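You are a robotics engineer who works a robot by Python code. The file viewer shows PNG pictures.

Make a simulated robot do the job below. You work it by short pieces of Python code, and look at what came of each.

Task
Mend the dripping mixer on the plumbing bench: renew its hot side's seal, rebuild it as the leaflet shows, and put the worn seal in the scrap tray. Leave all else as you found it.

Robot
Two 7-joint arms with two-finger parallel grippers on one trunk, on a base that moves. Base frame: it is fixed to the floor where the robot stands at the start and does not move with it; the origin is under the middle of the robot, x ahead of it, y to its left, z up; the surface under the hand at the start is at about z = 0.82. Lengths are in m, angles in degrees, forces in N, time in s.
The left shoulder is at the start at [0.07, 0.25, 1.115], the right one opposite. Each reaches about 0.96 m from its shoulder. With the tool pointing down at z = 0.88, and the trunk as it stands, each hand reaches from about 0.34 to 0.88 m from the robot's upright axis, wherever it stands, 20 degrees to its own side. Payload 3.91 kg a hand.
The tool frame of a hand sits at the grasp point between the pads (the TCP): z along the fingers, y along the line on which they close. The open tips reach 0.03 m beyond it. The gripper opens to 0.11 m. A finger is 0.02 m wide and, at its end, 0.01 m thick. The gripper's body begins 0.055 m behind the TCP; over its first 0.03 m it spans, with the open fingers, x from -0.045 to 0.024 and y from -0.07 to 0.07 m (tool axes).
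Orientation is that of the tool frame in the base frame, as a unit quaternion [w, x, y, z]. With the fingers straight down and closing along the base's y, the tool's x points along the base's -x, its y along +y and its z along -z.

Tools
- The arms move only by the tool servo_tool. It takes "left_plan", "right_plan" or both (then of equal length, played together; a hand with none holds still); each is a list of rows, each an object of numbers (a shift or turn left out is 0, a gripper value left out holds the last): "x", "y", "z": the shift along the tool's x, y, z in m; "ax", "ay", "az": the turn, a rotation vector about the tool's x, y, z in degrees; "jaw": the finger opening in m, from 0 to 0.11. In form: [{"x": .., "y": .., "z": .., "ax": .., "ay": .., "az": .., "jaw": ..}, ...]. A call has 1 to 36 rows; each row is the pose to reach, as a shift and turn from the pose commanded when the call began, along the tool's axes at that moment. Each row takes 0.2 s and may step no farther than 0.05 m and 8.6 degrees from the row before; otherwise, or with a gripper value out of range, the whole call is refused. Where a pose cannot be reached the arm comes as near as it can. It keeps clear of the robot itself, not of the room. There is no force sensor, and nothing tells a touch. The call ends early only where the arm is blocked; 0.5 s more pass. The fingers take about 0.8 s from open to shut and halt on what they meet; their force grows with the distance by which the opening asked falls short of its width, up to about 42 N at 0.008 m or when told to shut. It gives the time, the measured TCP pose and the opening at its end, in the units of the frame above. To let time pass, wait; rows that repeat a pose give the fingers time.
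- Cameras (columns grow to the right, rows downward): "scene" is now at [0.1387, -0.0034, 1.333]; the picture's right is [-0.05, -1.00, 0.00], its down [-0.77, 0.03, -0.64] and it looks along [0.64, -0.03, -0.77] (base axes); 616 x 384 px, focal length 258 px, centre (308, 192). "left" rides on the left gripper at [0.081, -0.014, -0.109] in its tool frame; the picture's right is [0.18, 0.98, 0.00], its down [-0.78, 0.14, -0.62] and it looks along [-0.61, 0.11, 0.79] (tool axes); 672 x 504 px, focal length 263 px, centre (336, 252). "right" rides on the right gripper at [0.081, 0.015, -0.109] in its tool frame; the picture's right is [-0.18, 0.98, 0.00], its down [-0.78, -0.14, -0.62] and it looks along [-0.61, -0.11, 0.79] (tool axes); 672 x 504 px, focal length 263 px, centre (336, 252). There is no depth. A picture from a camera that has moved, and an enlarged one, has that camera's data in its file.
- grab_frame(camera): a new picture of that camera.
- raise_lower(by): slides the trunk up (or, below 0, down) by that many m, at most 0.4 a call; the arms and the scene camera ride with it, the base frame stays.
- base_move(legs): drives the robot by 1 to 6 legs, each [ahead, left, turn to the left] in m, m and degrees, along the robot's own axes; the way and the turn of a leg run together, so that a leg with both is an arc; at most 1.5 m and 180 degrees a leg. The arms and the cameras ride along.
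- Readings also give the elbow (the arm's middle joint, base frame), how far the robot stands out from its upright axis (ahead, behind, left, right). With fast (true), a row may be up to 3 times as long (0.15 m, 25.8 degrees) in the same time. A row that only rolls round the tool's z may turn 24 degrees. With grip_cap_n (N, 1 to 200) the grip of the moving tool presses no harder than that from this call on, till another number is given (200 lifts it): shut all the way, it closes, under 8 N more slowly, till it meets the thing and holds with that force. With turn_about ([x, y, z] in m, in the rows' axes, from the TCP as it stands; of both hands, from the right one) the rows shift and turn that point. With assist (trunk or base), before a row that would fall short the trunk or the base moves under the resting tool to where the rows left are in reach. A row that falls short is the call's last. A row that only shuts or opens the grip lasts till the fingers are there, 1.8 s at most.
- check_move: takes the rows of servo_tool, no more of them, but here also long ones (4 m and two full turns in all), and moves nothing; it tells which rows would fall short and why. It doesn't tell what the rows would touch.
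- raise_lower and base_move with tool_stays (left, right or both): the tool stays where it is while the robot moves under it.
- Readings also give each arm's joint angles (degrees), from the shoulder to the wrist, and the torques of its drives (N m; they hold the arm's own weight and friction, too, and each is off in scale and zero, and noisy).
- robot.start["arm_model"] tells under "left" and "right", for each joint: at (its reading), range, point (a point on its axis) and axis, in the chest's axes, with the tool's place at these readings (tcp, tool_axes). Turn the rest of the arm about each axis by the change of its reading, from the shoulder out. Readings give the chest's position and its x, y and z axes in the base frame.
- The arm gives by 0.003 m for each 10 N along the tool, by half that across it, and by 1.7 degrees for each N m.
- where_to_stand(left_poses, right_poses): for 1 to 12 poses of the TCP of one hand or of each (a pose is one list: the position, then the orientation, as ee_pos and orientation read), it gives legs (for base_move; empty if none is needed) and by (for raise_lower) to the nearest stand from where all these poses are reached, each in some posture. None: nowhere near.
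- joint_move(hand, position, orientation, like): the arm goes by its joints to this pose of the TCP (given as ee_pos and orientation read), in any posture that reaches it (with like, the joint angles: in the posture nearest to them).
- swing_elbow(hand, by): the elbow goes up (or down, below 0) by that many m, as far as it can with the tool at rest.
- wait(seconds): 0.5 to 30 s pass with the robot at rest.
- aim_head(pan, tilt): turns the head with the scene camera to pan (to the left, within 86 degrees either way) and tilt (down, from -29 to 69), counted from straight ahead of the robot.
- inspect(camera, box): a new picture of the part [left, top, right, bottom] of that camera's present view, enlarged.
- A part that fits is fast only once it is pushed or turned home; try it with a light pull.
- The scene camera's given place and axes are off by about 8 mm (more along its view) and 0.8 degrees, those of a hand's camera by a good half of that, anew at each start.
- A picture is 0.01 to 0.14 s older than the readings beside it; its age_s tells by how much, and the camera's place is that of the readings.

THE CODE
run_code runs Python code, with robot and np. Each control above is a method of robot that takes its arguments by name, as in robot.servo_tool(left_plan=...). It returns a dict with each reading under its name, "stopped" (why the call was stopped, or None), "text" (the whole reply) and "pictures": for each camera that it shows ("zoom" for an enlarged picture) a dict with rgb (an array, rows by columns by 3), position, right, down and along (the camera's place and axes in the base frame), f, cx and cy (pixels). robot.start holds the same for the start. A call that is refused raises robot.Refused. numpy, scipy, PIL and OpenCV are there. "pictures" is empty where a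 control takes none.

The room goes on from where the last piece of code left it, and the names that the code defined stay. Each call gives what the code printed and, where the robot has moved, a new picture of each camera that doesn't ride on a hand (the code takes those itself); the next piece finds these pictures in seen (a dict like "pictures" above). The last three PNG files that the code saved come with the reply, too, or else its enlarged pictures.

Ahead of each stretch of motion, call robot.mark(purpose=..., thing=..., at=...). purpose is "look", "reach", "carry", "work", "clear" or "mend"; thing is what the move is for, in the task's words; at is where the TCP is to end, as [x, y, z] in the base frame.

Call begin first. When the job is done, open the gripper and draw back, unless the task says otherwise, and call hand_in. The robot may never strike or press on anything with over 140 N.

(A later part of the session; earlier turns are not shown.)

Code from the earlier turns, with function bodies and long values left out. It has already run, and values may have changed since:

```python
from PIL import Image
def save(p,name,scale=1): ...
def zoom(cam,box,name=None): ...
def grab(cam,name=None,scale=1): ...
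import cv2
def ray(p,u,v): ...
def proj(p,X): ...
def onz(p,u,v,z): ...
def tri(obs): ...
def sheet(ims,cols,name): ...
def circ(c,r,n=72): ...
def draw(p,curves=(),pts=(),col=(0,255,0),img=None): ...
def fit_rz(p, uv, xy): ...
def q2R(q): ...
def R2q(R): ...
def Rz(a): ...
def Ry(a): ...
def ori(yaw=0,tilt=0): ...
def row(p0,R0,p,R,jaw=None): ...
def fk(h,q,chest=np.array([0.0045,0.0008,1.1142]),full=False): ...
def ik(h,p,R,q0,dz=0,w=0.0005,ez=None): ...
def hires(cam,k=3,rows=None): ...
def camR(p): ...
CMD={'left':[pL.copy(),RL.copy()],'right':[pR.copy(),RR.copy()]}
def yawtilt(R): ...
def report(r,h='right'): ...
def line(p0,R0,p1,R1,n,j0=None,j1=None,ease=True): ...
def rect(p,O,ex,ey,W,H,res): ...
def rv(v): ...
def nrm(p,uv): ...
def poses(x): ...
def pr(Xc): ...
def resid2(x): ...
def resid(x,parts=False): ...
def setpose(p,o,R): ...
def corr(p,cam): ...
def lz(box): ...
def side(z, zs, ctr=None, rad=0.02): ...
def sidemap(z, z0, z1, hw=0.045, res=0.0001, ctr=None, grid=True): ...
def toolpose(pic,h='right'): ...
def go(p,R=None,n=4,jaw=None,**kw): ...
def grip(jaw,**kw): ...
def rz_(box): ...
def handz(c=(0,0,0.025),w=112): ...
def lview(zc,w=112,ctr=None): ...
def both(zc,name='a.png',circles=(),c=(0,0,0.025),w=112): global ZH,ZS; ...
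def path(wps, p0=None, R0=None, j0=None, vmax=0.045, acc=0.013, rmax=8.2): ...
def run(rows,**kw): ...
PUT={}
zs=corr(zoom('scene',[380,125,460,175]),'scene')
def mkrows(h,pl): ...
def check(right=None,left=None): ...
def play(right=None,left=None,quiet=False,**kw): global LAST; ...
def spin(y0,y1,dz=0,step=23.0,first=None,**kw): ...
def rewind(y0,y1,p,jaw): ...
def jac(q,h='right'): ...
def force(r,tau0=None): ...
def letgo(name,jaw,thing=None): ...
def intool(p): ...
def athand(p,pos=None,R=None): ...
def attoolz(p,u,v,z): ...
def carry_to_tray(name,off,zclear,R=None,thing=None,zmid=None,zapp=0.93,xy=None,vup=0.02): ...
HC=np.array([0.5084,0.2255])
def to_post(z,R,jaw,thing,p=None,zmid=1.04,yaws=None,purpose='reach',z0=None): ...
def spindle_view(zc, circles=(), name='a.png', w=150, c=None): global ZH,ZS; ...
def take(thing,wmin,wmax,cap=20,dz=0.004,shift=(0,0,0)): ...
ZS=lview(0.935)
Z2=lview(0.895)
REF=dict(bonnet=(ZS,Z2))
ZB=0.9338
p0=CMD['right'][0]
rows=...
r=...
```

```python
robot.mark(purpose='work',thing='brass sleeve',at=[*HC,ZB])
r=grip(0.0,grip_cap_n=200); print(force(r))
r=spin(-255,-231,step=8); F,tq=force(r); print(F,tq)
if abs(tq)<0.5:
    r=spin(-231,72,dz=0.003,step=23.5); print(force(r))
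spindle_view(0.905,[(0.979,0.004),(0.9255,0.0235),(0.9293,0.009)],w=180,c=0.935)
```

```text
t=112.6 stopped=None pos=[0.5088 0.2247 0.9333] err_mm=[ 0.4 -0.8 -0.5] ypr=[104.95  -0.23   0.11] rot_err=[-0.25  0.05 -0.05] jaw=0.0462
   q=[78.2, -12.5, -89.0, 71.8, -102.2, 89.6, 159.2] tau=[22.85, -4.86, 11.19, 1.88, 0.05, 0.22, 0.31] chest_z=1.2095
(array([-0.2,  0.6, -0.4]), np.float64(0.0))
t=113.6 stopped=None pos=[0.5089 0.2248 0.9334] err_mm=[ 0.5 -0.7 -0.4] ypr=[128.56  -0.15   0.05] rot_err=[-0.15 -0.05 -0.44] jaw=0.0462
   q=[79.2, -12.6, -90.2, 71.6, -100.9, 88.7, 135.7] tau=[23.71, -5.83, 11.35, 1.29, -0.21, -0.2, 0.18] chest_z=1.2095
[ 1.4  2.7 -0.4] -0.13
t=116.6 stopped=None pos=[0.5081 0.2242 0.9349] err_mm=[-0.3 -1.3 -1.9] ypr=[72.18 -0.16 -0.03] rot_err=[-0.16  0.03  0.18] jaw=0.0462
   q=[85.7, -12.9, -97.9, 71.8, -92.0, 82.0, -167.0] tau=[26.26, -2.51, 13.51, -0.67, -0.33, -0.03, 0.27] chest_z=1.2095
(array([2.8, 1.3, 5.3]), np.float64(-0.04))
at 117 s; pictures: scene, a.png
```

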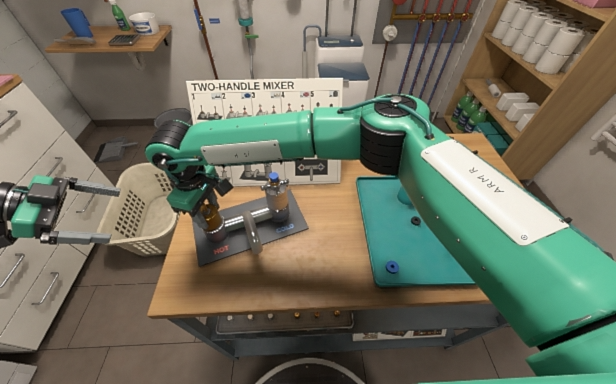

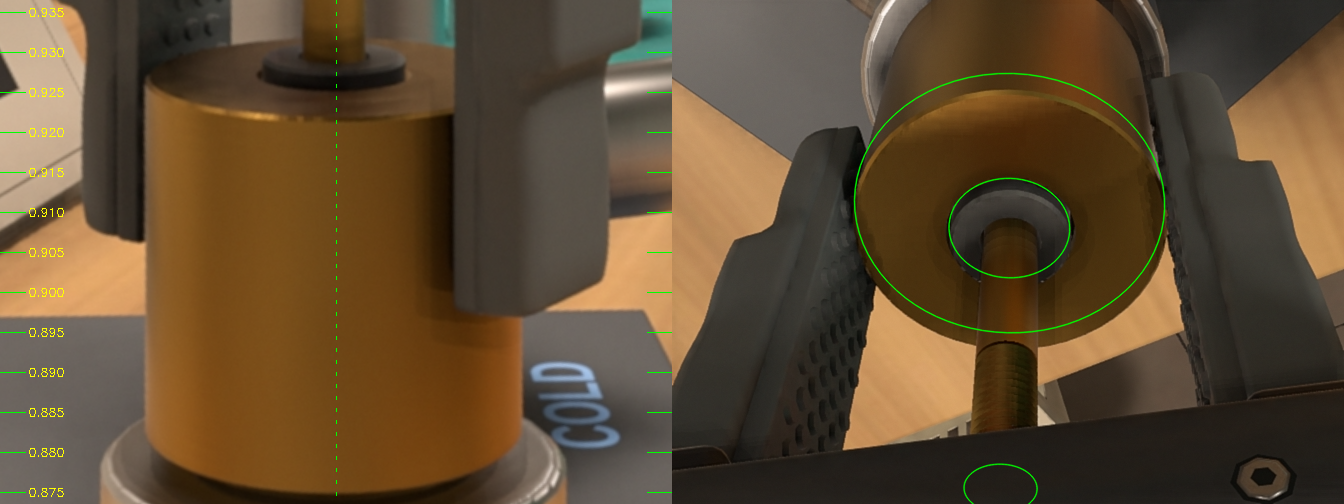

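```python
turned=327
for k in range(4):
    z=ZB+turned/360*0.0015-0.0002
    r=rewind(72,-258,[*HC,z],0.060)
    r=spin(-258,72,dz=0.0042,step=23.6); turned+=330; F,_=force(r); print(turned,F)
    if F[2]<4: break
spindle_view(0.905,[(0.979,0.004),(0.9255,0.0235),(0.9293,0.009)],w=180,c=0.935)
```

```text
t=121.5 stopped=None pos=[0.5077 0.2248 0.9334] err_mm=[-0.7 -0.7 -1.6] ypr=[101.61  -0.     0.  ] rot_err=[ 0.    0.   -0.39] jaw=0.0467
   q=[78.9, -12.6, -89.5, 71.7, -101.3, 89.2, 162.6] tau=[23.77, -4.31, 10.68, 0.77, -0.62, 0.26, 0.34] chest_z=1.2086
t=124.8 stopped=None pos=[0.5083 0.2258 0.9353] err_mm=[-0.1  0.3 -3.9] ypr=[71.77 -0.    0.  ] rot_err=[ 0.    0.   -0.23] jaw=0.0467
   q=[85.9, -12.9, -97.7, 71.9, -91.9, 82.1, -166.5] tau=[27.11, -3.25, 14.94, -0.23, -0.09, 0.19, 0.27] chest_z=1.2081
657 [1.3 0.4 9. ]
t=129.7 stopped=None pos=[0.5081 0.2257 0.9351] err_mm=[-0.3  0.2 -1.2] ypr=[101.7    0.09   0.07] rot_err=[ 0.07  0.09 -0.3 ] jaw=0.0458
   q=[78.5, -12.6, -88.9, 71.7, -101.8, 89.7, 162.4] tau=[23.51, -4.31, 11.12, 0.72, -0.47, 0.31, 0.25] chest_z=1.2095
t=133.0 stopped=None pos=[0.509  0.2243 0.9374] err_mm=[ 0.6 -1.2 -3.1] ypr=[72.02  0.16  0.03] rot_err=[ 0.16 -0.03  0.02] jaw=0.0458
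   q=[85.9, -12.9, -97.5, 72.0, -91.9, 82.2, -166.7] tau=[27.26, -3.29, 15.02, -0.13, -0.12, 0.12, 0.29] chest_z=1.2083
987 [1.5 0.7 9.2]
t=137.9 stopped=None pos=[0.5088 0.2243 0.9375] err_mm=[ 0.4 -1.2 -0.2] ypr=[101.61   0.07  -0.09] rot_err=[ 0.09 -0.07 -0.39] jaw=0.0462
   q=[78.9, -12.5, -88.8, 71.8, -101.6, 89.8, 162.6] tau=[23.74, -4.26, 10.92, 0.97, -0.65, 0.16, 0.36] chest_z=1.2068
t=141.1 stopped=None pos=[0.509  0.2257 0.9384] err_mm=[ 0.6  0.2 -3.5] ypr=[71.61 -0.    0.  ] rot_err=[ 0.    0.   -0.39] jaw=0.0462
   q=[86.1, -12.8, -97.2, 72.1, -91.9, 82.6, -166.3] tau=[27.34, -3.39, 14.7, -0.31, -0.14, 0.14, 0.27] chest_z=1.2064
1317 [1.6 0.6 8.8]
t=146.1 stopped=None pos=[0.5087 0.2259 0.9379] err_mm=[ 0.3  0.4 -1.2] ypr=[101.61   0.06  -0.25] rot_err=[ 0.11 -0.23 -0.39] jaw=0.0463
   q=[78.1, -12.5, -88.7, 71.9, -102.5, 89.7, 162.7] tau=[22.84, -5.26, 10.88, 2.12, -0.02, 0.21, 0.34] chest_z=1.2116
t=149.4 stopped=None pos=[0.5096 0.2261 0.943 ] err_mm=[ 1.2  0.6 -0.3] ypr=[71.77  0.16  0.03] rot_err=[ 0.16 -0.03 -0.23] jaw=0.0463
   q=[86.0, -12.8, -97.1, 71.9, -92.0, 82.4, -166.6] tau=[23.61, -3.53, 11.71, 0.19, 0.03, 0.33, 0.35] chest_z=1.2087
1647 [ 0.5 -0.3  1. ]
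at 149 s; pictures: scene, a.png
```

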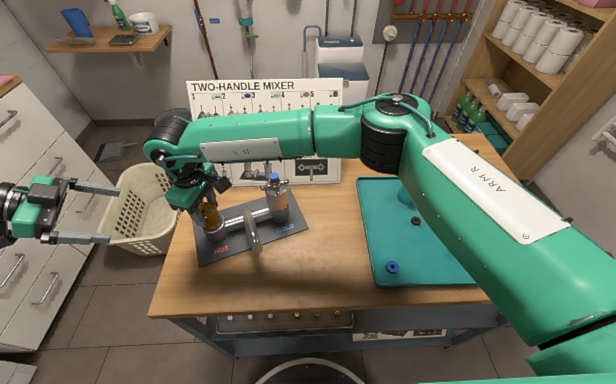

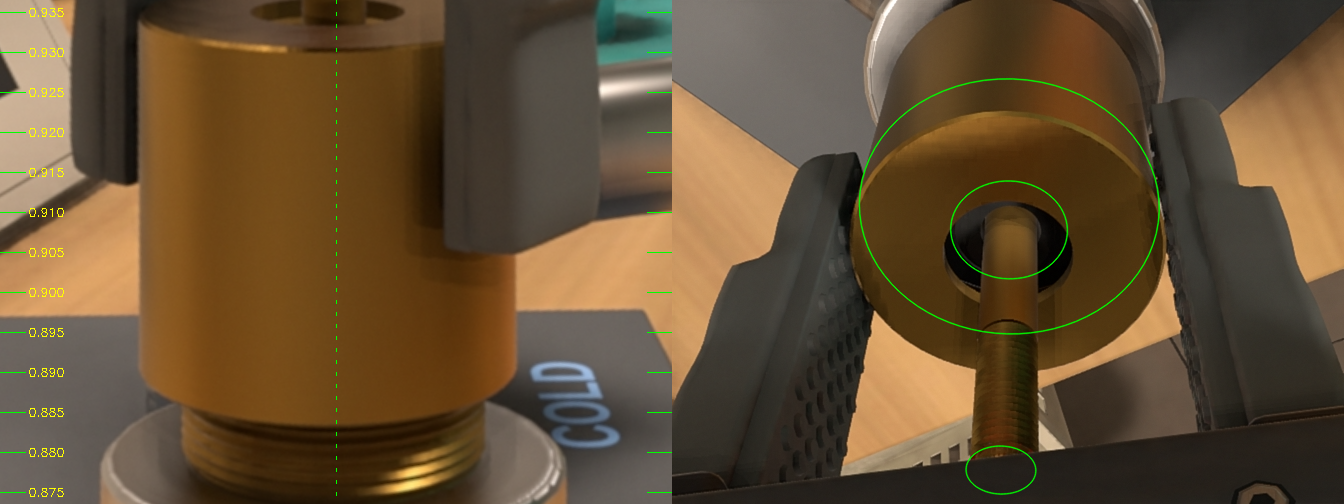

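```python
r=carry_to_tray('bonnet',0.0518,1.036,thing='brass sleeve',xy=[0.5082,0.2253],vup=0.025)
if r and not r['stopped'] and r['right_grip_width']>0.04: r=letgo('bonnet',0.066,'brass sleeve')
ZS=lview(0.935);Z2=lview(0.895); sheet([sidemap(ZS,0.9035,0.9665,hw=0.042,res=0.000125)[:504],sidemap(Z2,0.8635,0.9265,hw=0.042,res=0.000125)[:504]],2,'b.png')
REF['stack']=(ZS,Z2)
```

```text
23 rows
t=154.4 stopped=None pos=[ 0.4393 -0.3045  0.8759] err_mm=[-0.7  0.5 -0.2] ypr=[ 0.   -0.   -0.11] rot_err=[-0.11  0.    0.  ] jaw=0.0463
   q=[80.5, 65.9, -103.1, 124.4, -106.2, 74.4, -118.8] tau=[14.92, 0.13, 9.92, 2.52, 0.11, 0.19, 0.36] chest_z=1.2049
t=154.9 stopped=None pos=[ 0.4377 -0.3053  0.8745] err_mm=[-2.3 -0.3 -1.6] ypr=[ 0.   -0.   -0.23] rot_err=[-0.23  0.    0.  ] jaw=0.0655
   q=[80.4, 65.8, -103.2, 124.4, -106.2, 74.4, -118.7] tau=[14.3, 1.29, 10.25, 2.01, 0.18, 0.2, 0.28] chest_z=1.2049
force on tray (array([0.1, 0.2, 0.1]), np.float64(0.08))
at 155 s; pictures: scene, a.png, b.png
```

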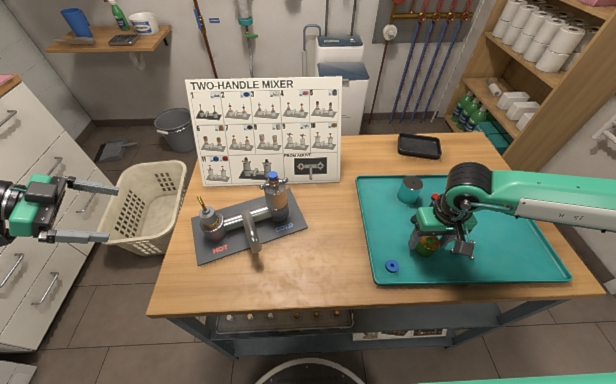

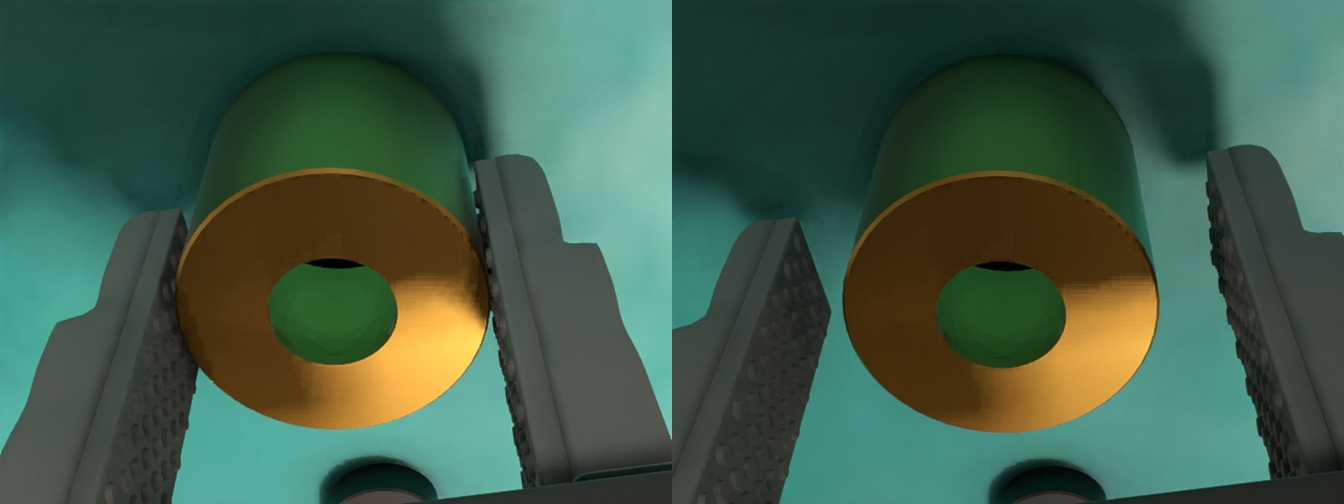

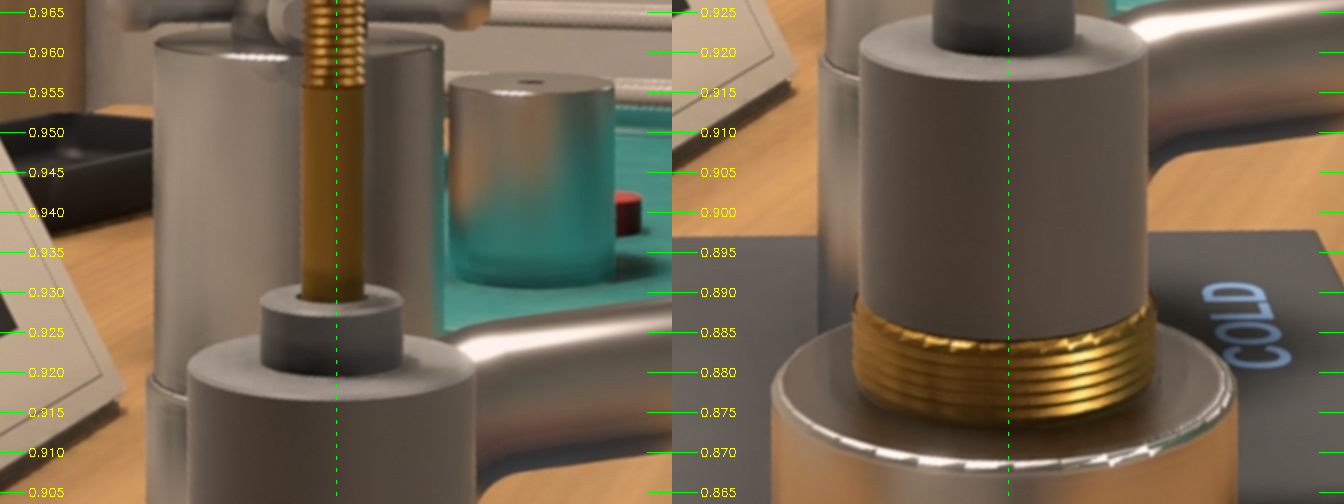

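```python
r=to_post(0.9338,ori(0),0.056,'grey cartridge',z0=0.95)
print(force(r),toolpose(grab('right'))[0]); spindle_view(0.915,[(0.979,0.004),(0.921,0.018),(0.9293,0.009)],w=160,c=0.935)
```

```text
22 rows
t=159.8 stopped=None pos=[0.5081 0.2234 0.9342] err_mm=[-0.3 -2.1  0.4] ypr=[-0.23  0.11  0.23] rot_err=[ 0.23 -0.11 -0.23] jaw=0.0559
   q=[86.3, -12.7, -97.5, 72.2, -91.7, 82.3, -94.6] tau=[23.0, -3.19, 11.22, -0.22, 0.09, 0.24, 0.28] chest_z=1.2018
(array([ 0.6,  0.1, -0.6]), np.float64(-0.03)) [0.5098 0.2246 0.9349]
at 160 s; pictures: scene, a.png
```

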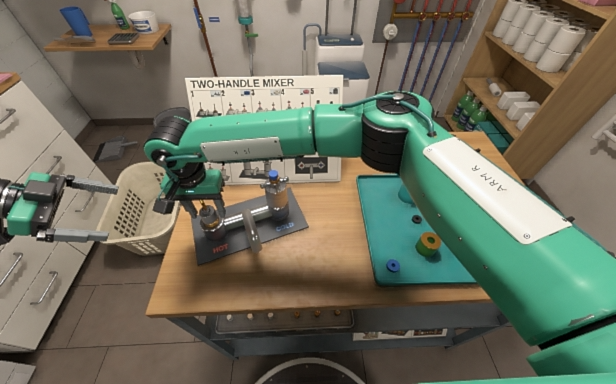

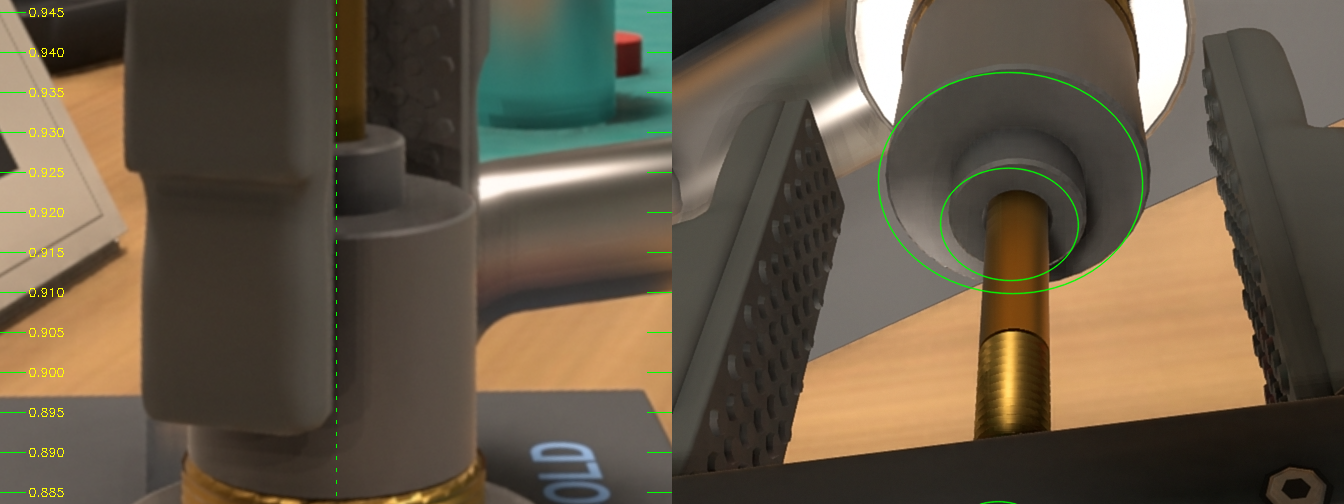

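```python
ok=take('grey cartridge',0.033,0.038,cap=30,shift=(-0.0003,0.0004,0))
spindle_view(0.905,[(0.979,0.004),(0.925,0.018),(0.9333,0.009)],w=160,c=0.935,name='c.png')
if ok:
    r=carry_to_tray('cart',0.0441,1.028,thing='grey cartridge',xy=[0.5082,0.2255],vup=0.02)
    if r and not r['stopped'] and r['right_grip_width']>0.03: r=letgo('cart',0.056,'grey cartridge')
    ZS=lview(0.905);Z2=corr(zoom('scene',[180,190,250,234]),'scene'); Image.fromarray(np.hstack([sidemap(ZS,0.8735,0.9365,hw=0.042,res=0.000125)[:504],cv2.resize(Z2['rgb'],(808,504))])).save('b.png')
```

```text
t=160.8 stopped=None pos=[0.509  0.2249 0.9333] err_mm=[ 0.9 -1.  -0.5] ypr=[-0.23  0.   -0.11] rot_err=[-0.11  0.   -0.23] jaw=0.0352
   q=[86.2, -13.0, -97.5, 71.7, -91.6, 82.5, -94.8] tau=[23.2, -2.55, 11.07, 0.34, 0.05, 0.2, 0.37] chest_z=1.2018
(array([ 0.7,  0.2, -0.7]), np.float64(0.06))
t=161.5 stopped=None pos=[0.5092 0.2251 0.9362] err_mm=[ 1.1 -0.8 -1.6] ypr=[-0.23  0.   -0.11] rot_err=[-0.11  0.   -0.23] jaw=0.0352
   q=[86.5, -12.9, -97.3, 71.9, -91.4, 82.7, -94.7] tau=[23.78, -2.74, 11.87, 0.28, 0.06, 0.34, 0.36] chest_z=1.2018
[ 0.5 -0.4  1.4]
23 rows
t=166.6 stopped=None pos=[ 0.609  -0.2298  0.8689] err_mm=[-1.  -1.8  0.5] ypr=[-0.11  0.   -0.11] rot_err=[-0.11  0.   -0.11] jaw=0.0352
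   q=[79.1, 42.1, -96.8, 93.4, -99.3, 76.4, -127.0] tau=[21.66, -0.56, 11.06, 1.07, 0.16, 0.27, 0.37] chest_z=1.2109
t=167.1 stopped=None pos=[ 0.6093 -0.2282  0.8671] err_mm=[-0.7 -0.2 -1.3] ypr=[-0.11 -0.11 -0.11] rot_err=[-0.11  0.11 -0.11] jaw=0.0561
   q=[79.1, 42.1, -96.9, 93.4, -99.3, 76.4, -127.0] tau=[22.58, -0.06, 11.68, 1.29, 0.07, 0.34, 0.36] chest_z=1.2108
force on tray (array([-0. ,  0.5, -1.8]), np.float64(0.01))
at 167 s; pictures: scene, c.png, a.png, b.png
```

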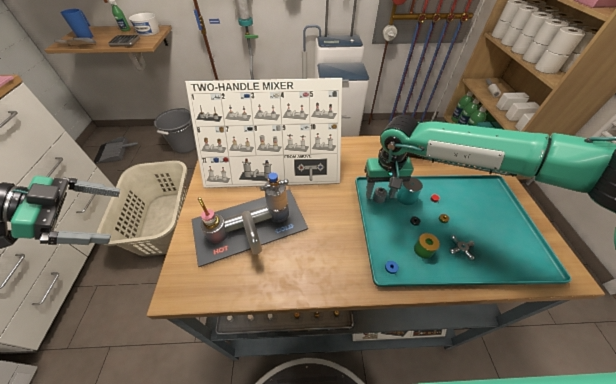

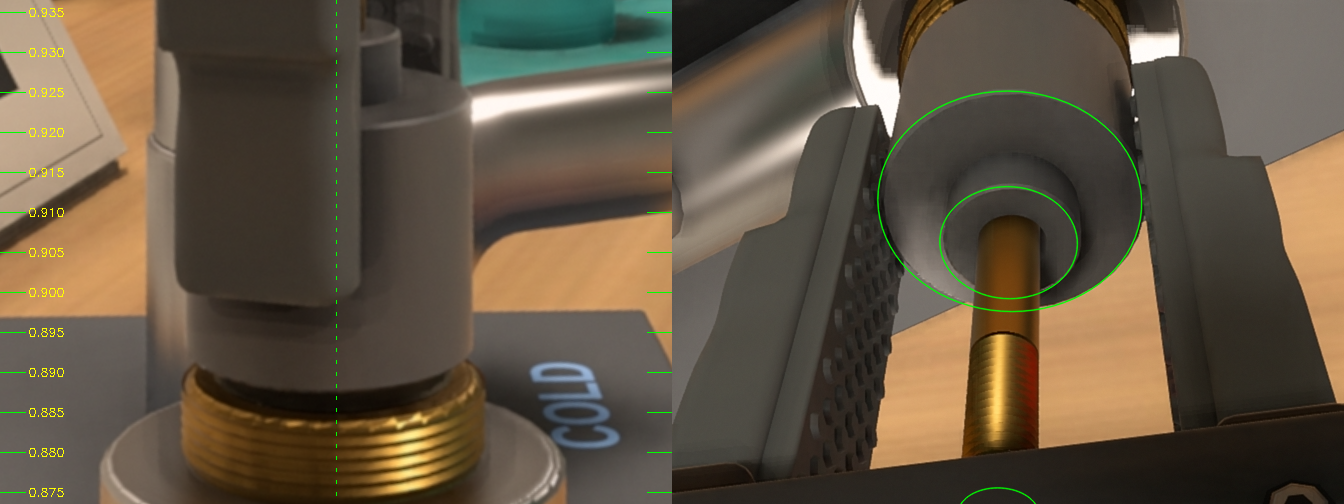

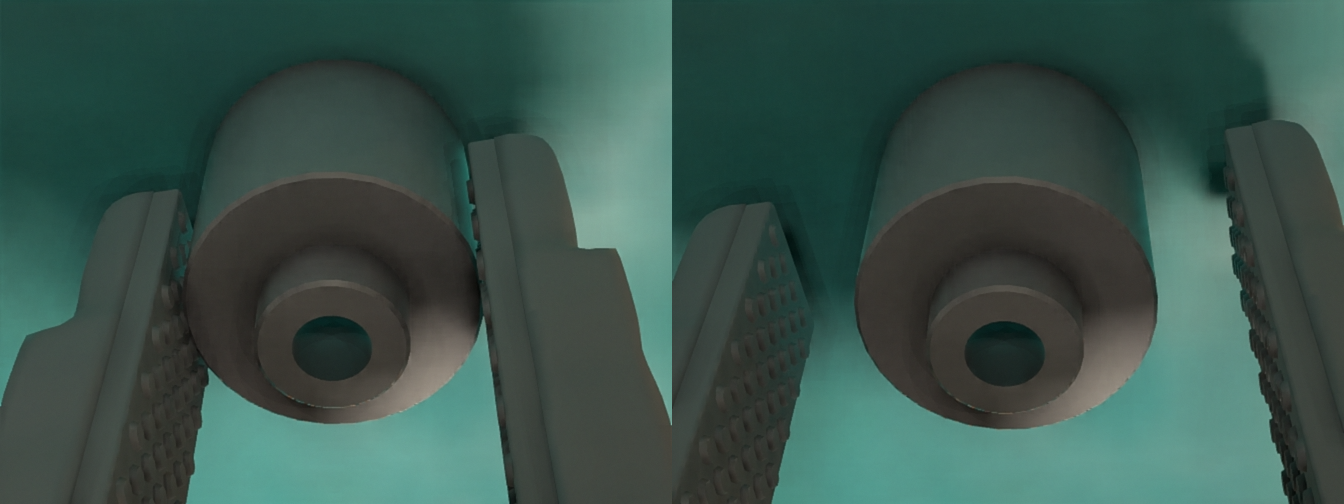

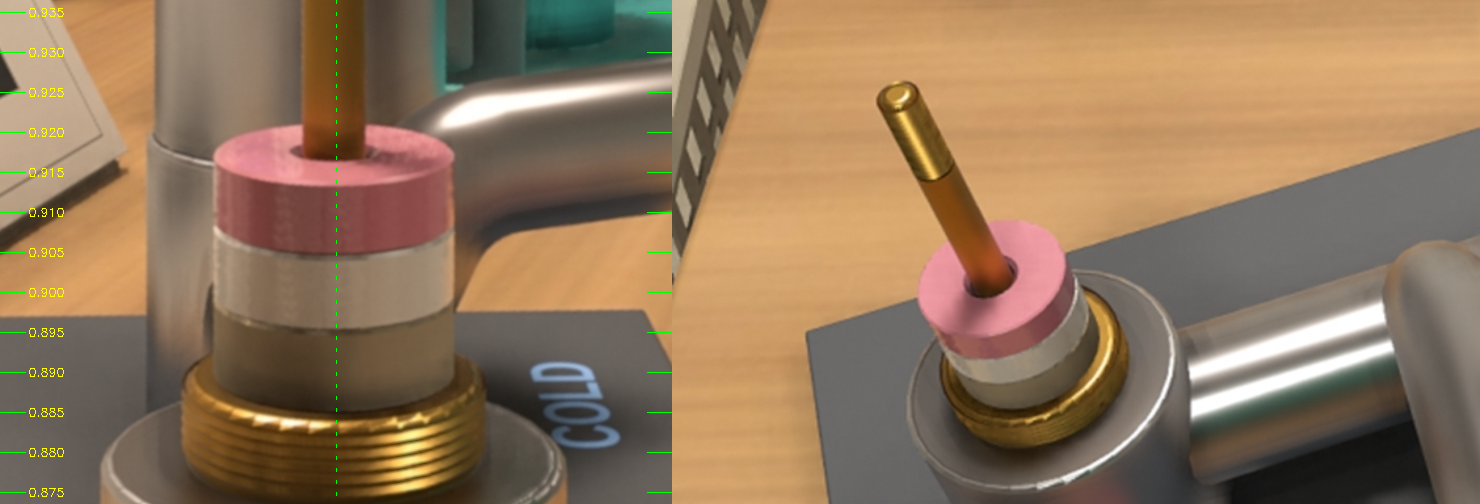

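```python
REF['washers']=ZS
HC=np.array([0.5081,0.2256])
r=to_post(0.9414,ori(0),0.048,'pink washer',z0=0.95)
print(force(r),toolpose(grab('right'))[0]); spindle_view(0.915,[(0.979,0.004),(0.9174,0.015)],w=140,c=0.93)
Z2=lview(0.985); Image.fromarray(sidemap(Z2,0.9535,1.0165,hw=0.042,res=0.000125)).save('b.png')
```

```text
20 rows
t=171.4 stopped=None pos=[0.5076 0.2243 0.9415] err_mm=[-0.5 -1.3  0.1] ypr=[-0.46 -0.12  0.23] rot_err=[ 0.23  0.11 -0.46] jaw=0.0486
   q=[85.4, -12.6, -96.0, 72.3, -92.9, 83.6, -94.3] tau=[23.33, -3.05, 11.39, 0.81, 0.06, 0.19, 0.38] chest_z=1.2066
(array([ 0.4,  0.3, -0. ]), np.float64(0.07)) [0.5098 0.2257 0.9422]
at 171 s; pictures: scene, a.png, b.png
```

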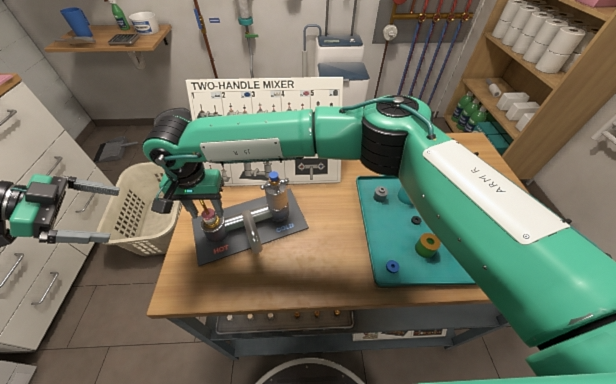

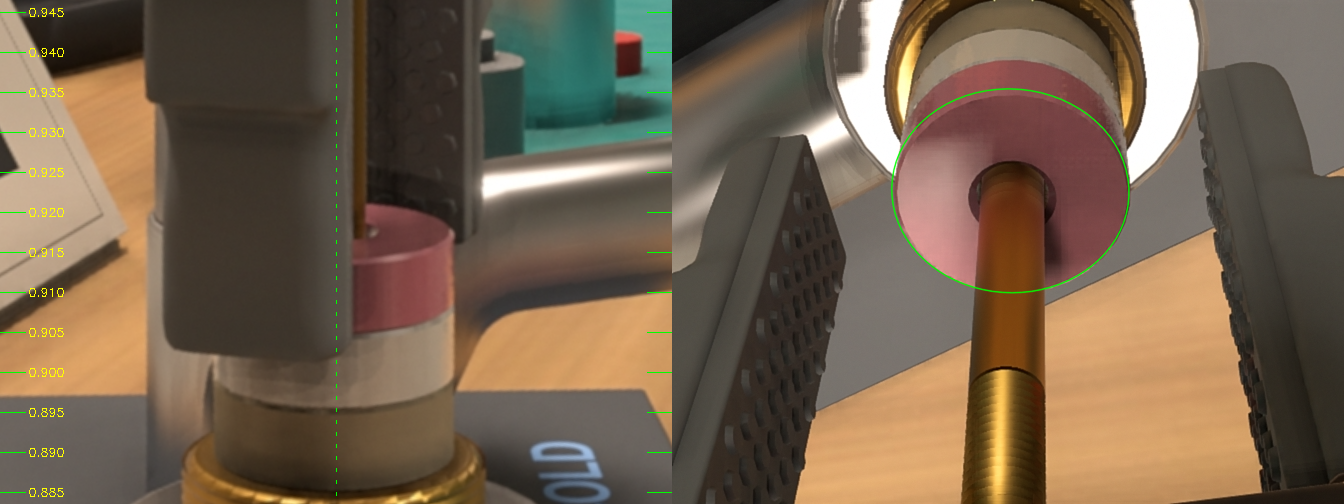

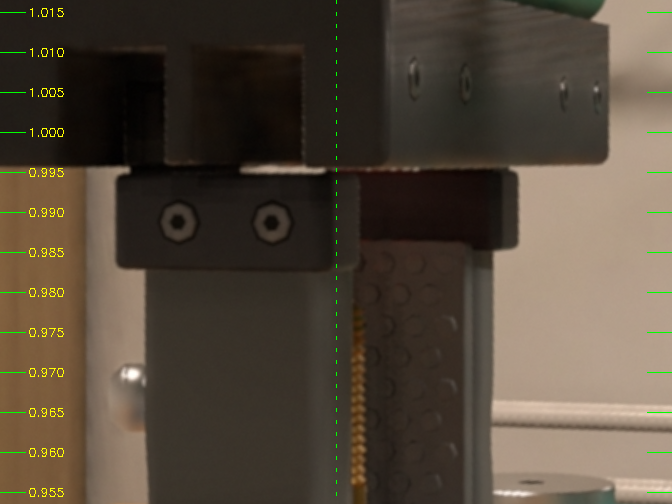

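```python
ok=take('pink washer',0.027,0.032,cap=20)
spindle_view(0.915,[(0.9214,0.015)],w=140,c=0.93)
```

```text
t=173.0 stopped=None pos=[0.5077 0.2248 0.9414] err_mm=[-0.4 -0.8  0. ] ypr=[-0.34  0.   -0.23] rot_err=[-0.23  0.   -0.34] jaw=0.029
   q=[85.4, -12.9, -96.1, 72.0, -92.9, 83.8, -94.3] tau=[22.54, -3.5, 11.26, -0.01, 0.19, 0.35, 0.3] chest_z=1.2066
(array([-0.1, -0.3, -0.7]), np.float64(-0.01))
t=173.7 stopped=None pos=[0.5088 0.2258 0.944 ] err_mm=[ 0.7  0.2 -1.4] ypr=[-0.34  0.   -0.23] rot_err=[-0.23  0.   -0.34] jaw=0.029
   q=[85.8, -12.9, -95.8, 72.1, -92.7, 84.1, -94.3] tau=[23.17, -3.34, 11.68, 0.54, 0.19, 0.23, 0.29] chest_z=1.2066
[-0.1  0.2  0.4]
at 174 s; pictures: scene, a.png
```

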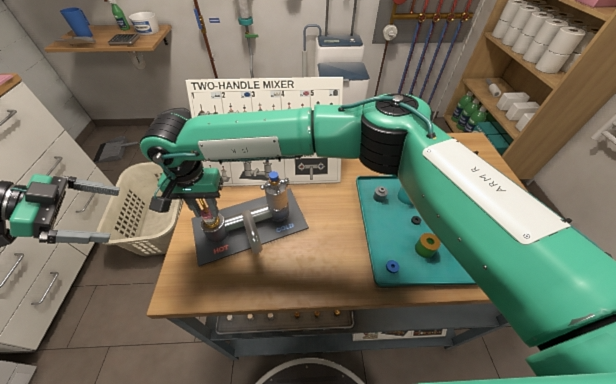

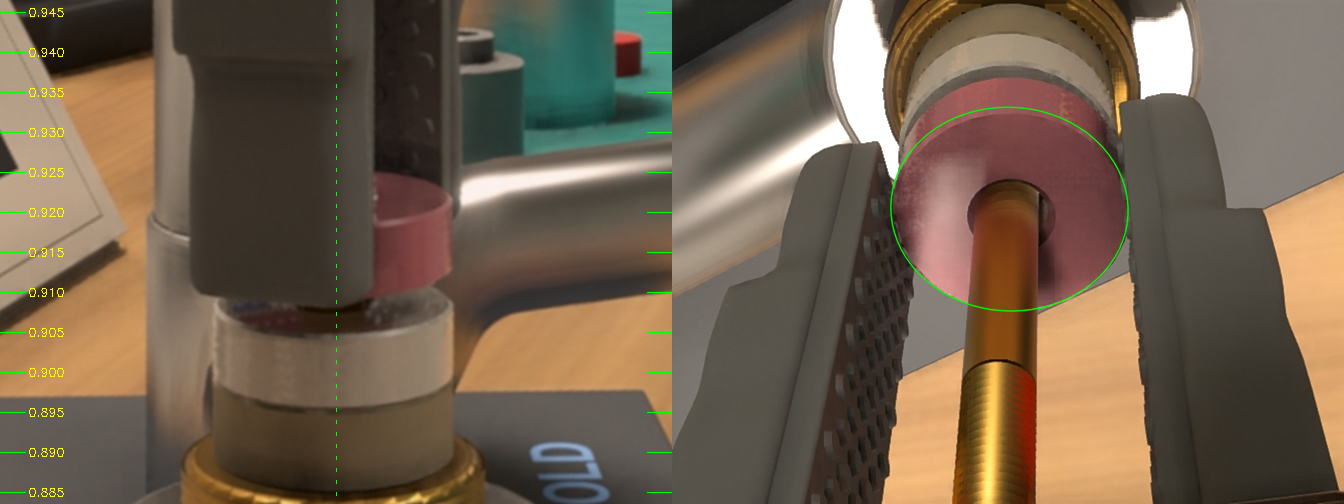

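```python
HC=np.array([0.5082,0.2254])
r=carry_to_tray('pink',0.0325,1.017,thing='pink washer',xy=HC,vup=0.015)
if r and not r['stopped'] and r['right_grip_width']>0.027:
    r=letgo('pink',0.048,'pink washer'); sheet([PUT['pink']['pic']['rgb'],PUT['pink']['pic_open']['rgb']],2,'b.png')
    r=to_post(0.9327,ori(0),0.048,'white washer',z0=0.95)
    print(force(r),toolpose(grab('right'))[0]); spindle_view(0.91,[(0.979,0.004),(0.9089,0.015)],w=140,c=0.92)
```

```text
22 rows
t=178.4 stopped=None pos=[ 0.535  -0.2298  0.8576] err_mm=[ 0.  -1.8  0.8] ypr=[-0.34  0.12 -0.23] rot_err=[-0.23 -0.11 -0.34] jaw=0.029
   q=[77.4, 47.9, -98.9, 107.1, -104.1, 75.2, -117.9] tau=[18.69, 0.5, 10.58, 1.63, 0.05, 0.12, 0.34] chest_z=1.2114
t=179.0 stopped=None pos=[ 0.5334 -0.229   0.8564] err_mm=[-1.6 -1.  -0.4] ypr=[-0.34  0.11  0.34] rot_err=[ 0.34 -0.11 -0.34] jaw=0.048
   q=[77.2, 48.2, -98.8, 107.1, -104.0, 74.8, -118.2] tau=[20.18, 0.03, 11.32, 1.99, 0.06, 0.3, 0.33] chest_z=1.2113
force on tray (array([ 0.6,  0.6, -3.2]), np.float64(0.01))
21 rows
t=183.5 stopped=None pos=[0.5074 0.2254 0.932 ] err_mm=[-0.8  0.  -0.7] ypr=[-0.34  0.11  0.34] rot_err=[ 0.34 -0.11 -0.34] jaw=0.048
   q=[83.7, -12.7, -96.7, 71.9, -94.4, 82.6, -94.5] tau=[23.32, -2.94, 11.33, 0.72, 0.02, 0.22, 0.36] chest_z=1.2161
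(array([ 0.6,  0.2, -0.1]), np.float64(0.05)) [0.5084 0.225  0.9341]
at 184 s; pictures: scene, b.png, a.png
```

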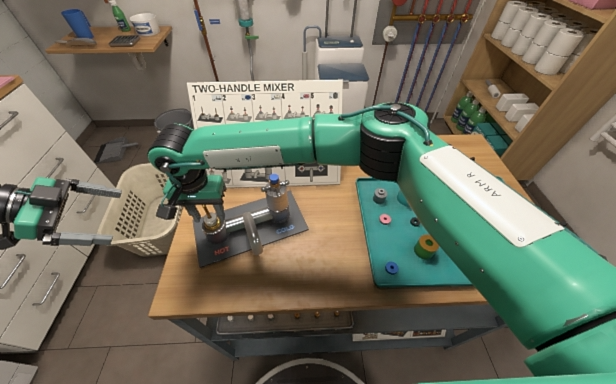

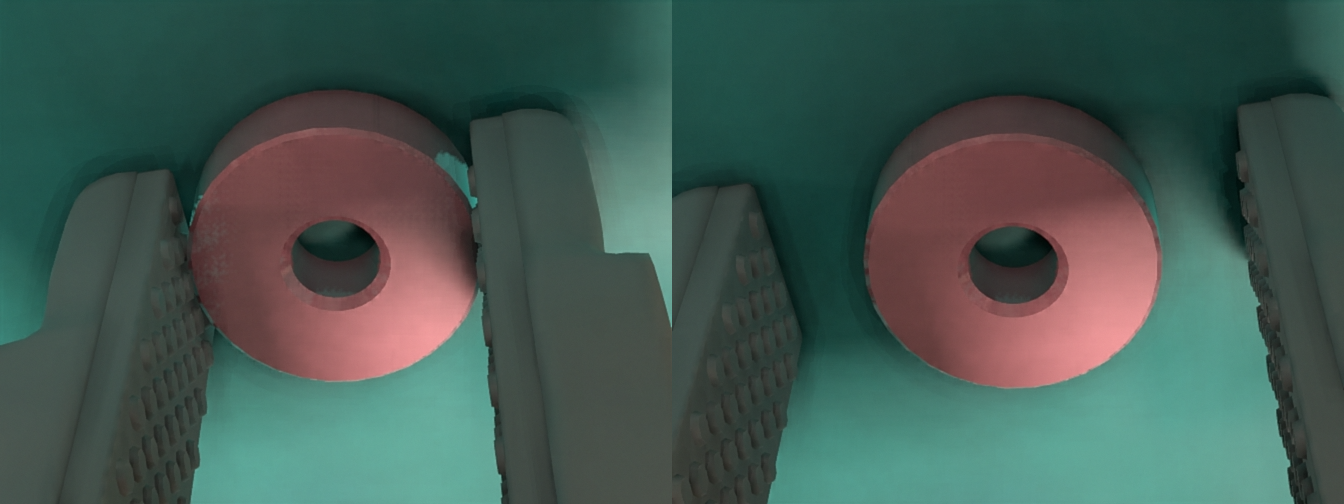

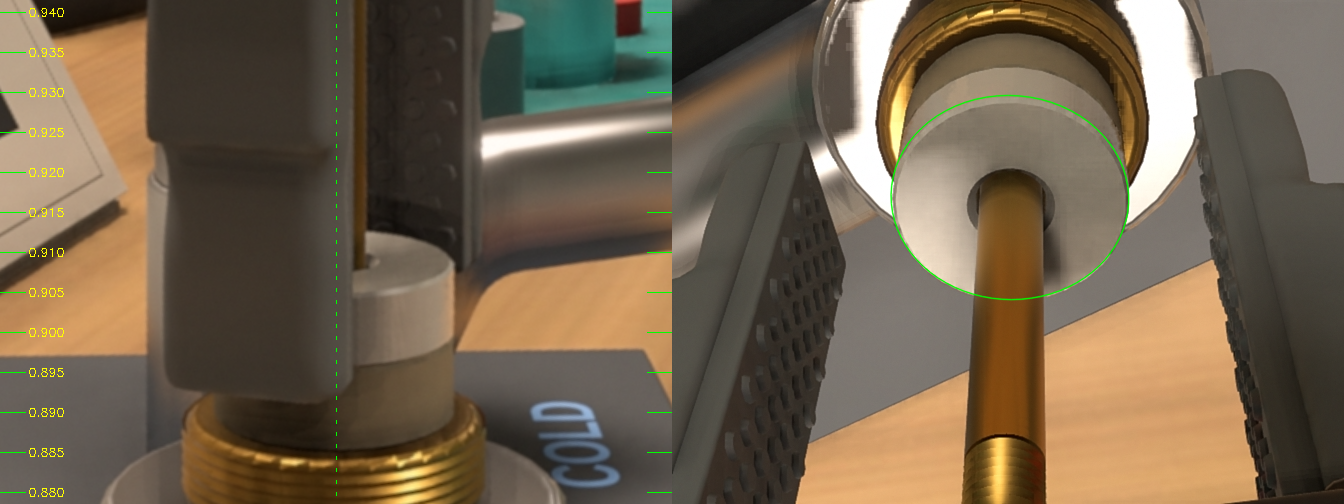

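```python
ok=take('white washer',0.027,0.032,cap=20,shift=(0,0,0.0005))
spindle_view(0.91,[(0.9129,0.015)],w=140,c=0.92)
```

```text
t=185.1 stopped=None pos=[0.5077 0.225  0.9317] err_mm=[-0.5 -0.4 -1.5] ypr=[-0.46  0.23  0.  ] rot_err=[ 0.   -0.23 -0.46] jaw=0.0289
   q=[83.9, -12.9, -96.8, 71.6, -94.3, 82.9, -94.5] tau=[22.72, -4.0, 11.33, 0.39, 0.16, 0.32, 0.28] chest_z=1.2161
(array([-0.2, -0.1, -0.4]), np.float64(-0.03))
t=185.8 stopped=None pos=[0.5088 0.2265 0.9368] err_mm=[ 0.6  1.1 -0.4] ypr=[-0.46  0.23  0.  ] rot_err=[ 0.   -0.23 -0.46] jaw=0.0289
   q=[84.1, -12.9, -96.5, 71.7, -94.1, 83.2, -94.4] tau=[23.57, -3.82, 11.81, 0.38, 0.17, 0.36, 0.33] chest_z=1.2161
[-0.2 -0.4  1.2]
at 186 s; pictures: scene, a.png
```

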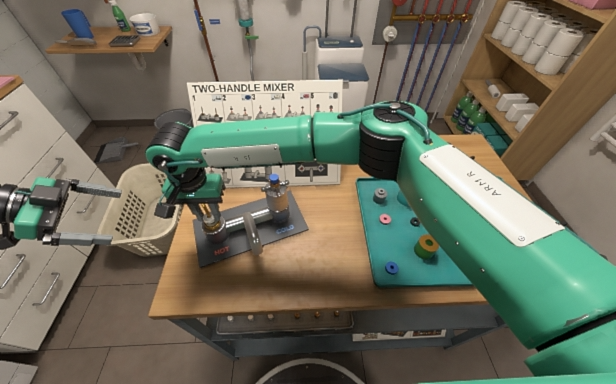

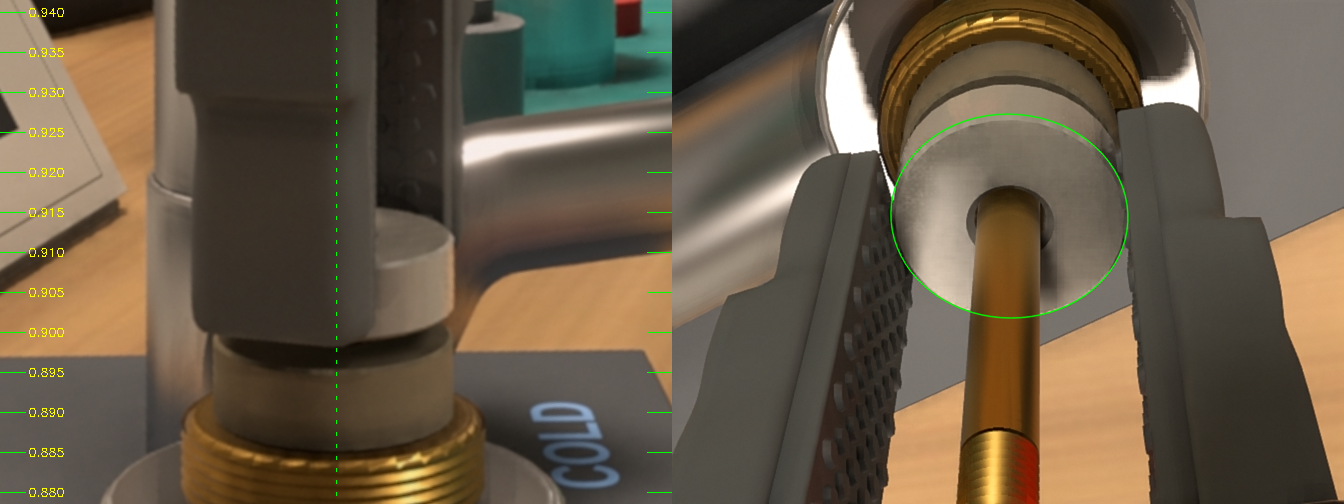

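```python
r=carry_to_tray('white',0.033,1.017,thing='white washer',xy=HC,vup=0.015)
if r and not r['stopped'] and r['right_grip_width']>0.027:
    r=letgo('white',0.048,'white washer')
    G=grab('right'); Zn=athand(zoom('right',[250,0,450,150])); 
    ZS=lview(0.905); REF['worn']=ZS
    sheet([PUT['white']['pic']['rgb'],PUT['white']['pic_open']['rgb'],Zn['rgb'],sidemap(ZS,0.8735,0.9365,hw=0.042,res=0.000125)[:504]],2,'b.png')
    r=to_post(0.9268,ori(0),0.048,'worn seal',z0=0.95)
    print(force(r),toolpose(grab('right'))[0]); spindle_view(0.905,[(0.9002,0.015)],w=140,c=0.91)
    Z2=lview(0.985); Image.fromarray(sidemap(Z2,0.9535,1.0165,hw=0.042,res=0.000125)).save('c.png')
```

```text
23 rows
t=190.8 stopped=None pos=[ 0.4644 -0.2277  0.8582] err_mm=[-0.6  0.3  0.9] ypr=[-0.46  0.23  0.  ] rot_err=[ 0.   -0.23 -0.46] jaw=0.0289
   q=[75.5, 52.7, -100.2, 119.1, -109.1, 75.6, -110.0] tau=[15.34, -0.07, 8.98, 2.17, 0.18, 0.02, 0.34] chest_z=1.2143
t=191.3 stopped=None pos=[ 0.464  -0.2287  0.8545] err_mm=[-1.  -0.7 -2.8] ypr=[-0.46  0.23  0.  ] rot_err=[ 0.   -0.23 -0.46] jaw=0.0481
   q=[75.3, 52.7, -100.3, 119.1, -109.2, 75.5, -110.0] tau=[17.79, 1.58, 10.38, 3.01, 0.02, 0.34, 0.36] chest_z=1.2148
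force on tray (array([ 0.1,  1.9, -6. ]), np.float64(-0.02))
21 rows
t=195.8 stopped=None pos=[0.5089 0.226  0.9255] err_mm=[ 0.7  0.6 -1.3] ypr=[-0.46  0.23  0.  ] rot_err=[ 0.   -0.23 -0.46] jaw=0.0481
   q=[82.8, -13.1, -97.2, 71.0, -95.1, 82.5, -94.7] tau=[23.17, -3.97, 11.3, 0.5, 0.04, 0.29, 0.33] chest_z=1.219
(array([ 0.4,  0. , -0.2]), np.float64(0.02)) [0.5096 0.2271 0.9278]
at 196 s; pictures: scene, b.png, a.png, c.png
```

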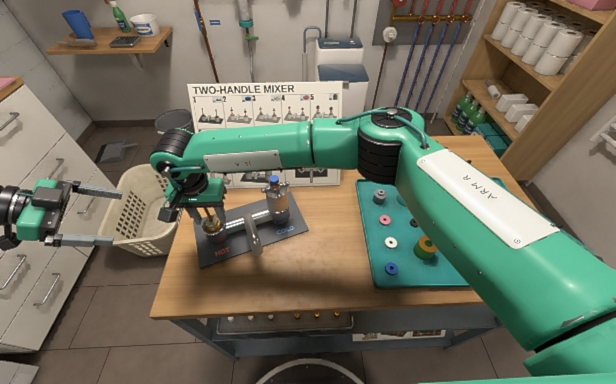

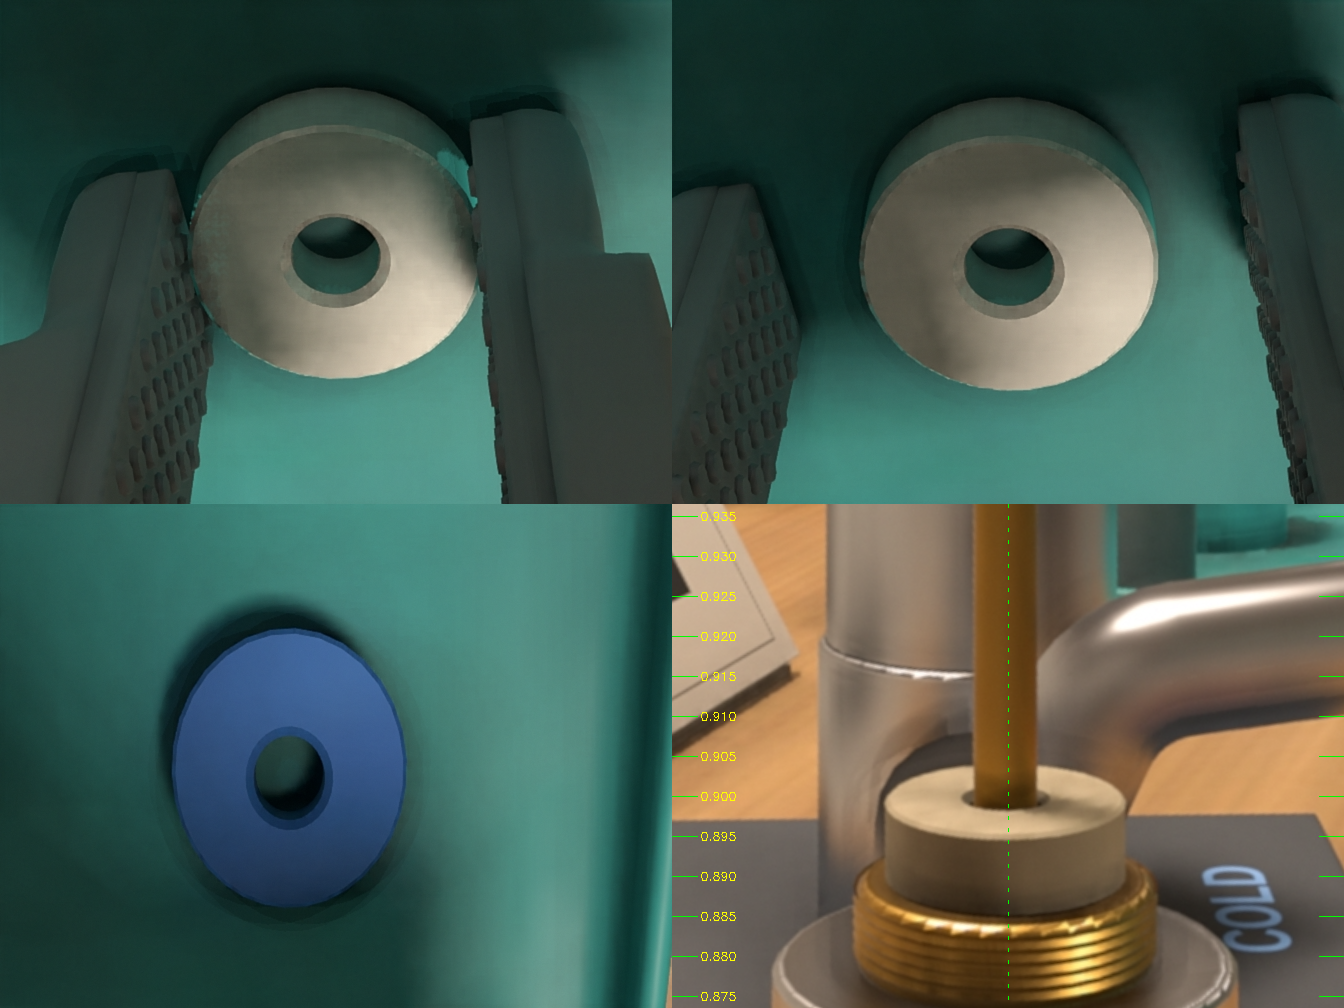

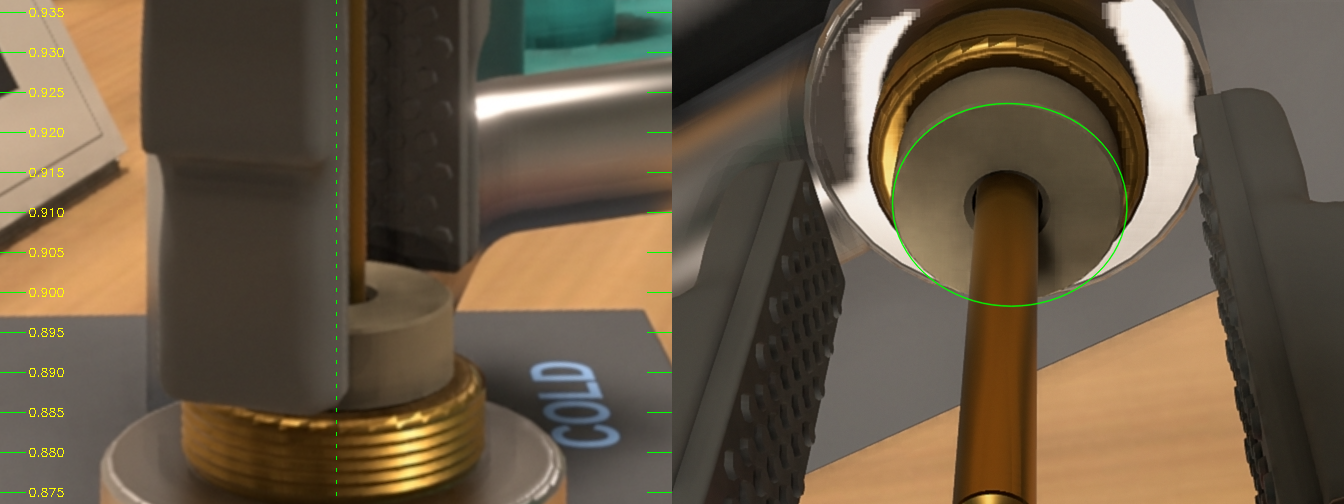

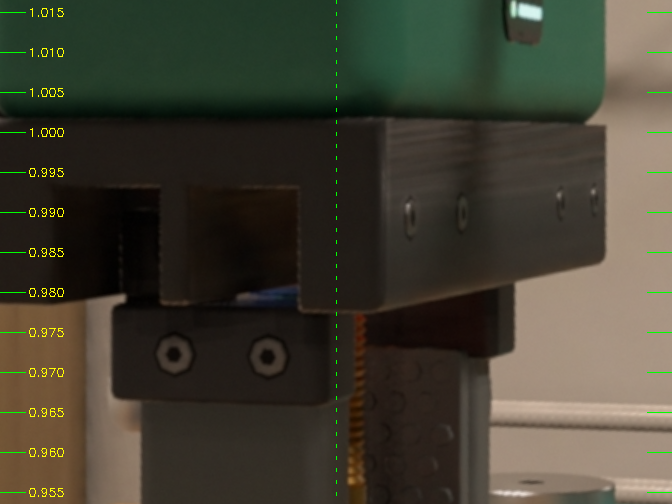

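```python
NEWS=onz(Zn,289,273,0.8345); print('new seal',NEWS,onz(Zn,173,270,0.8345),onz(Zn,406,272,0.8345))
ok=take('worn seal',0.026,0.032,cap=22,shift=(0,0,-0.001))
spindle_view(0.905,[(0.904,0.015)],w=140,c=0.91)
Zt=corr(zoom('scene',[380,125,460,175]),'scene')
print([onz(zs,u,v,0.845) for u,v in [(143,205),(462,255),(445,118),(145,82)]],[onz(zs,u,v,0.82) for u,v in [(135,243),(452,287)]])
```

```text
new seal [ 0.3954 -0.2119  0.8345] [ 0.3925 -0.2266  0.8345] [ 0.398  -0.197   0.8345]
t=197.0 stopped=None pos=[0.5085 0.2258 0.9239] err_mm=[ 0.3  0.4 -1.9] ypr=[-0.46 -0.11 -0.  ] rot_err=[ 0.    0.11 -0.46] jaw=0.0289
   q=[82.7, -13.0, -97.1, 71.0, -95.1, 82.3, -94.9] tau=[22.57, -4.25, 11.37, 0.45, 0.11, 0.34, 0.32] chest_z=1.219
(array([-0.1, -0.1, -0.5]), np.float64(0.01))
t=197.6 stopped=None pos=[0.5093 0.2254 0.9284] err_mm=[ 1.1  0.  -1.4] ypr=[-0.46 -0.11 -0.  ] rot_err=[ 0.    0.11 -0.46] jaw=0.0289
   q=[83.0, -13.0, -96.9, 71.1, -94.9, 82.6, -94.8] tau=[22.99, -3.29, 11.35, 0.69, 0.14, 0.34, 0.3] chest_z=1.219
[-0.1 -0.3 -0.1]
[array([ 0.7966, -0.3357,  0.845 ]), array([ 0.7584, -0.4648,  0.845 ]), array([ 0.8498, -0.4914,  0.845 ]), array([ 0.8822, -0.36  ,  0.845 ])] [array([ 0.799 , -0.3395,  0.82  ]), array([ 0.7643, -0.4725,  0.82  ])]
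at 198 s; pictures: scene, a.png
```

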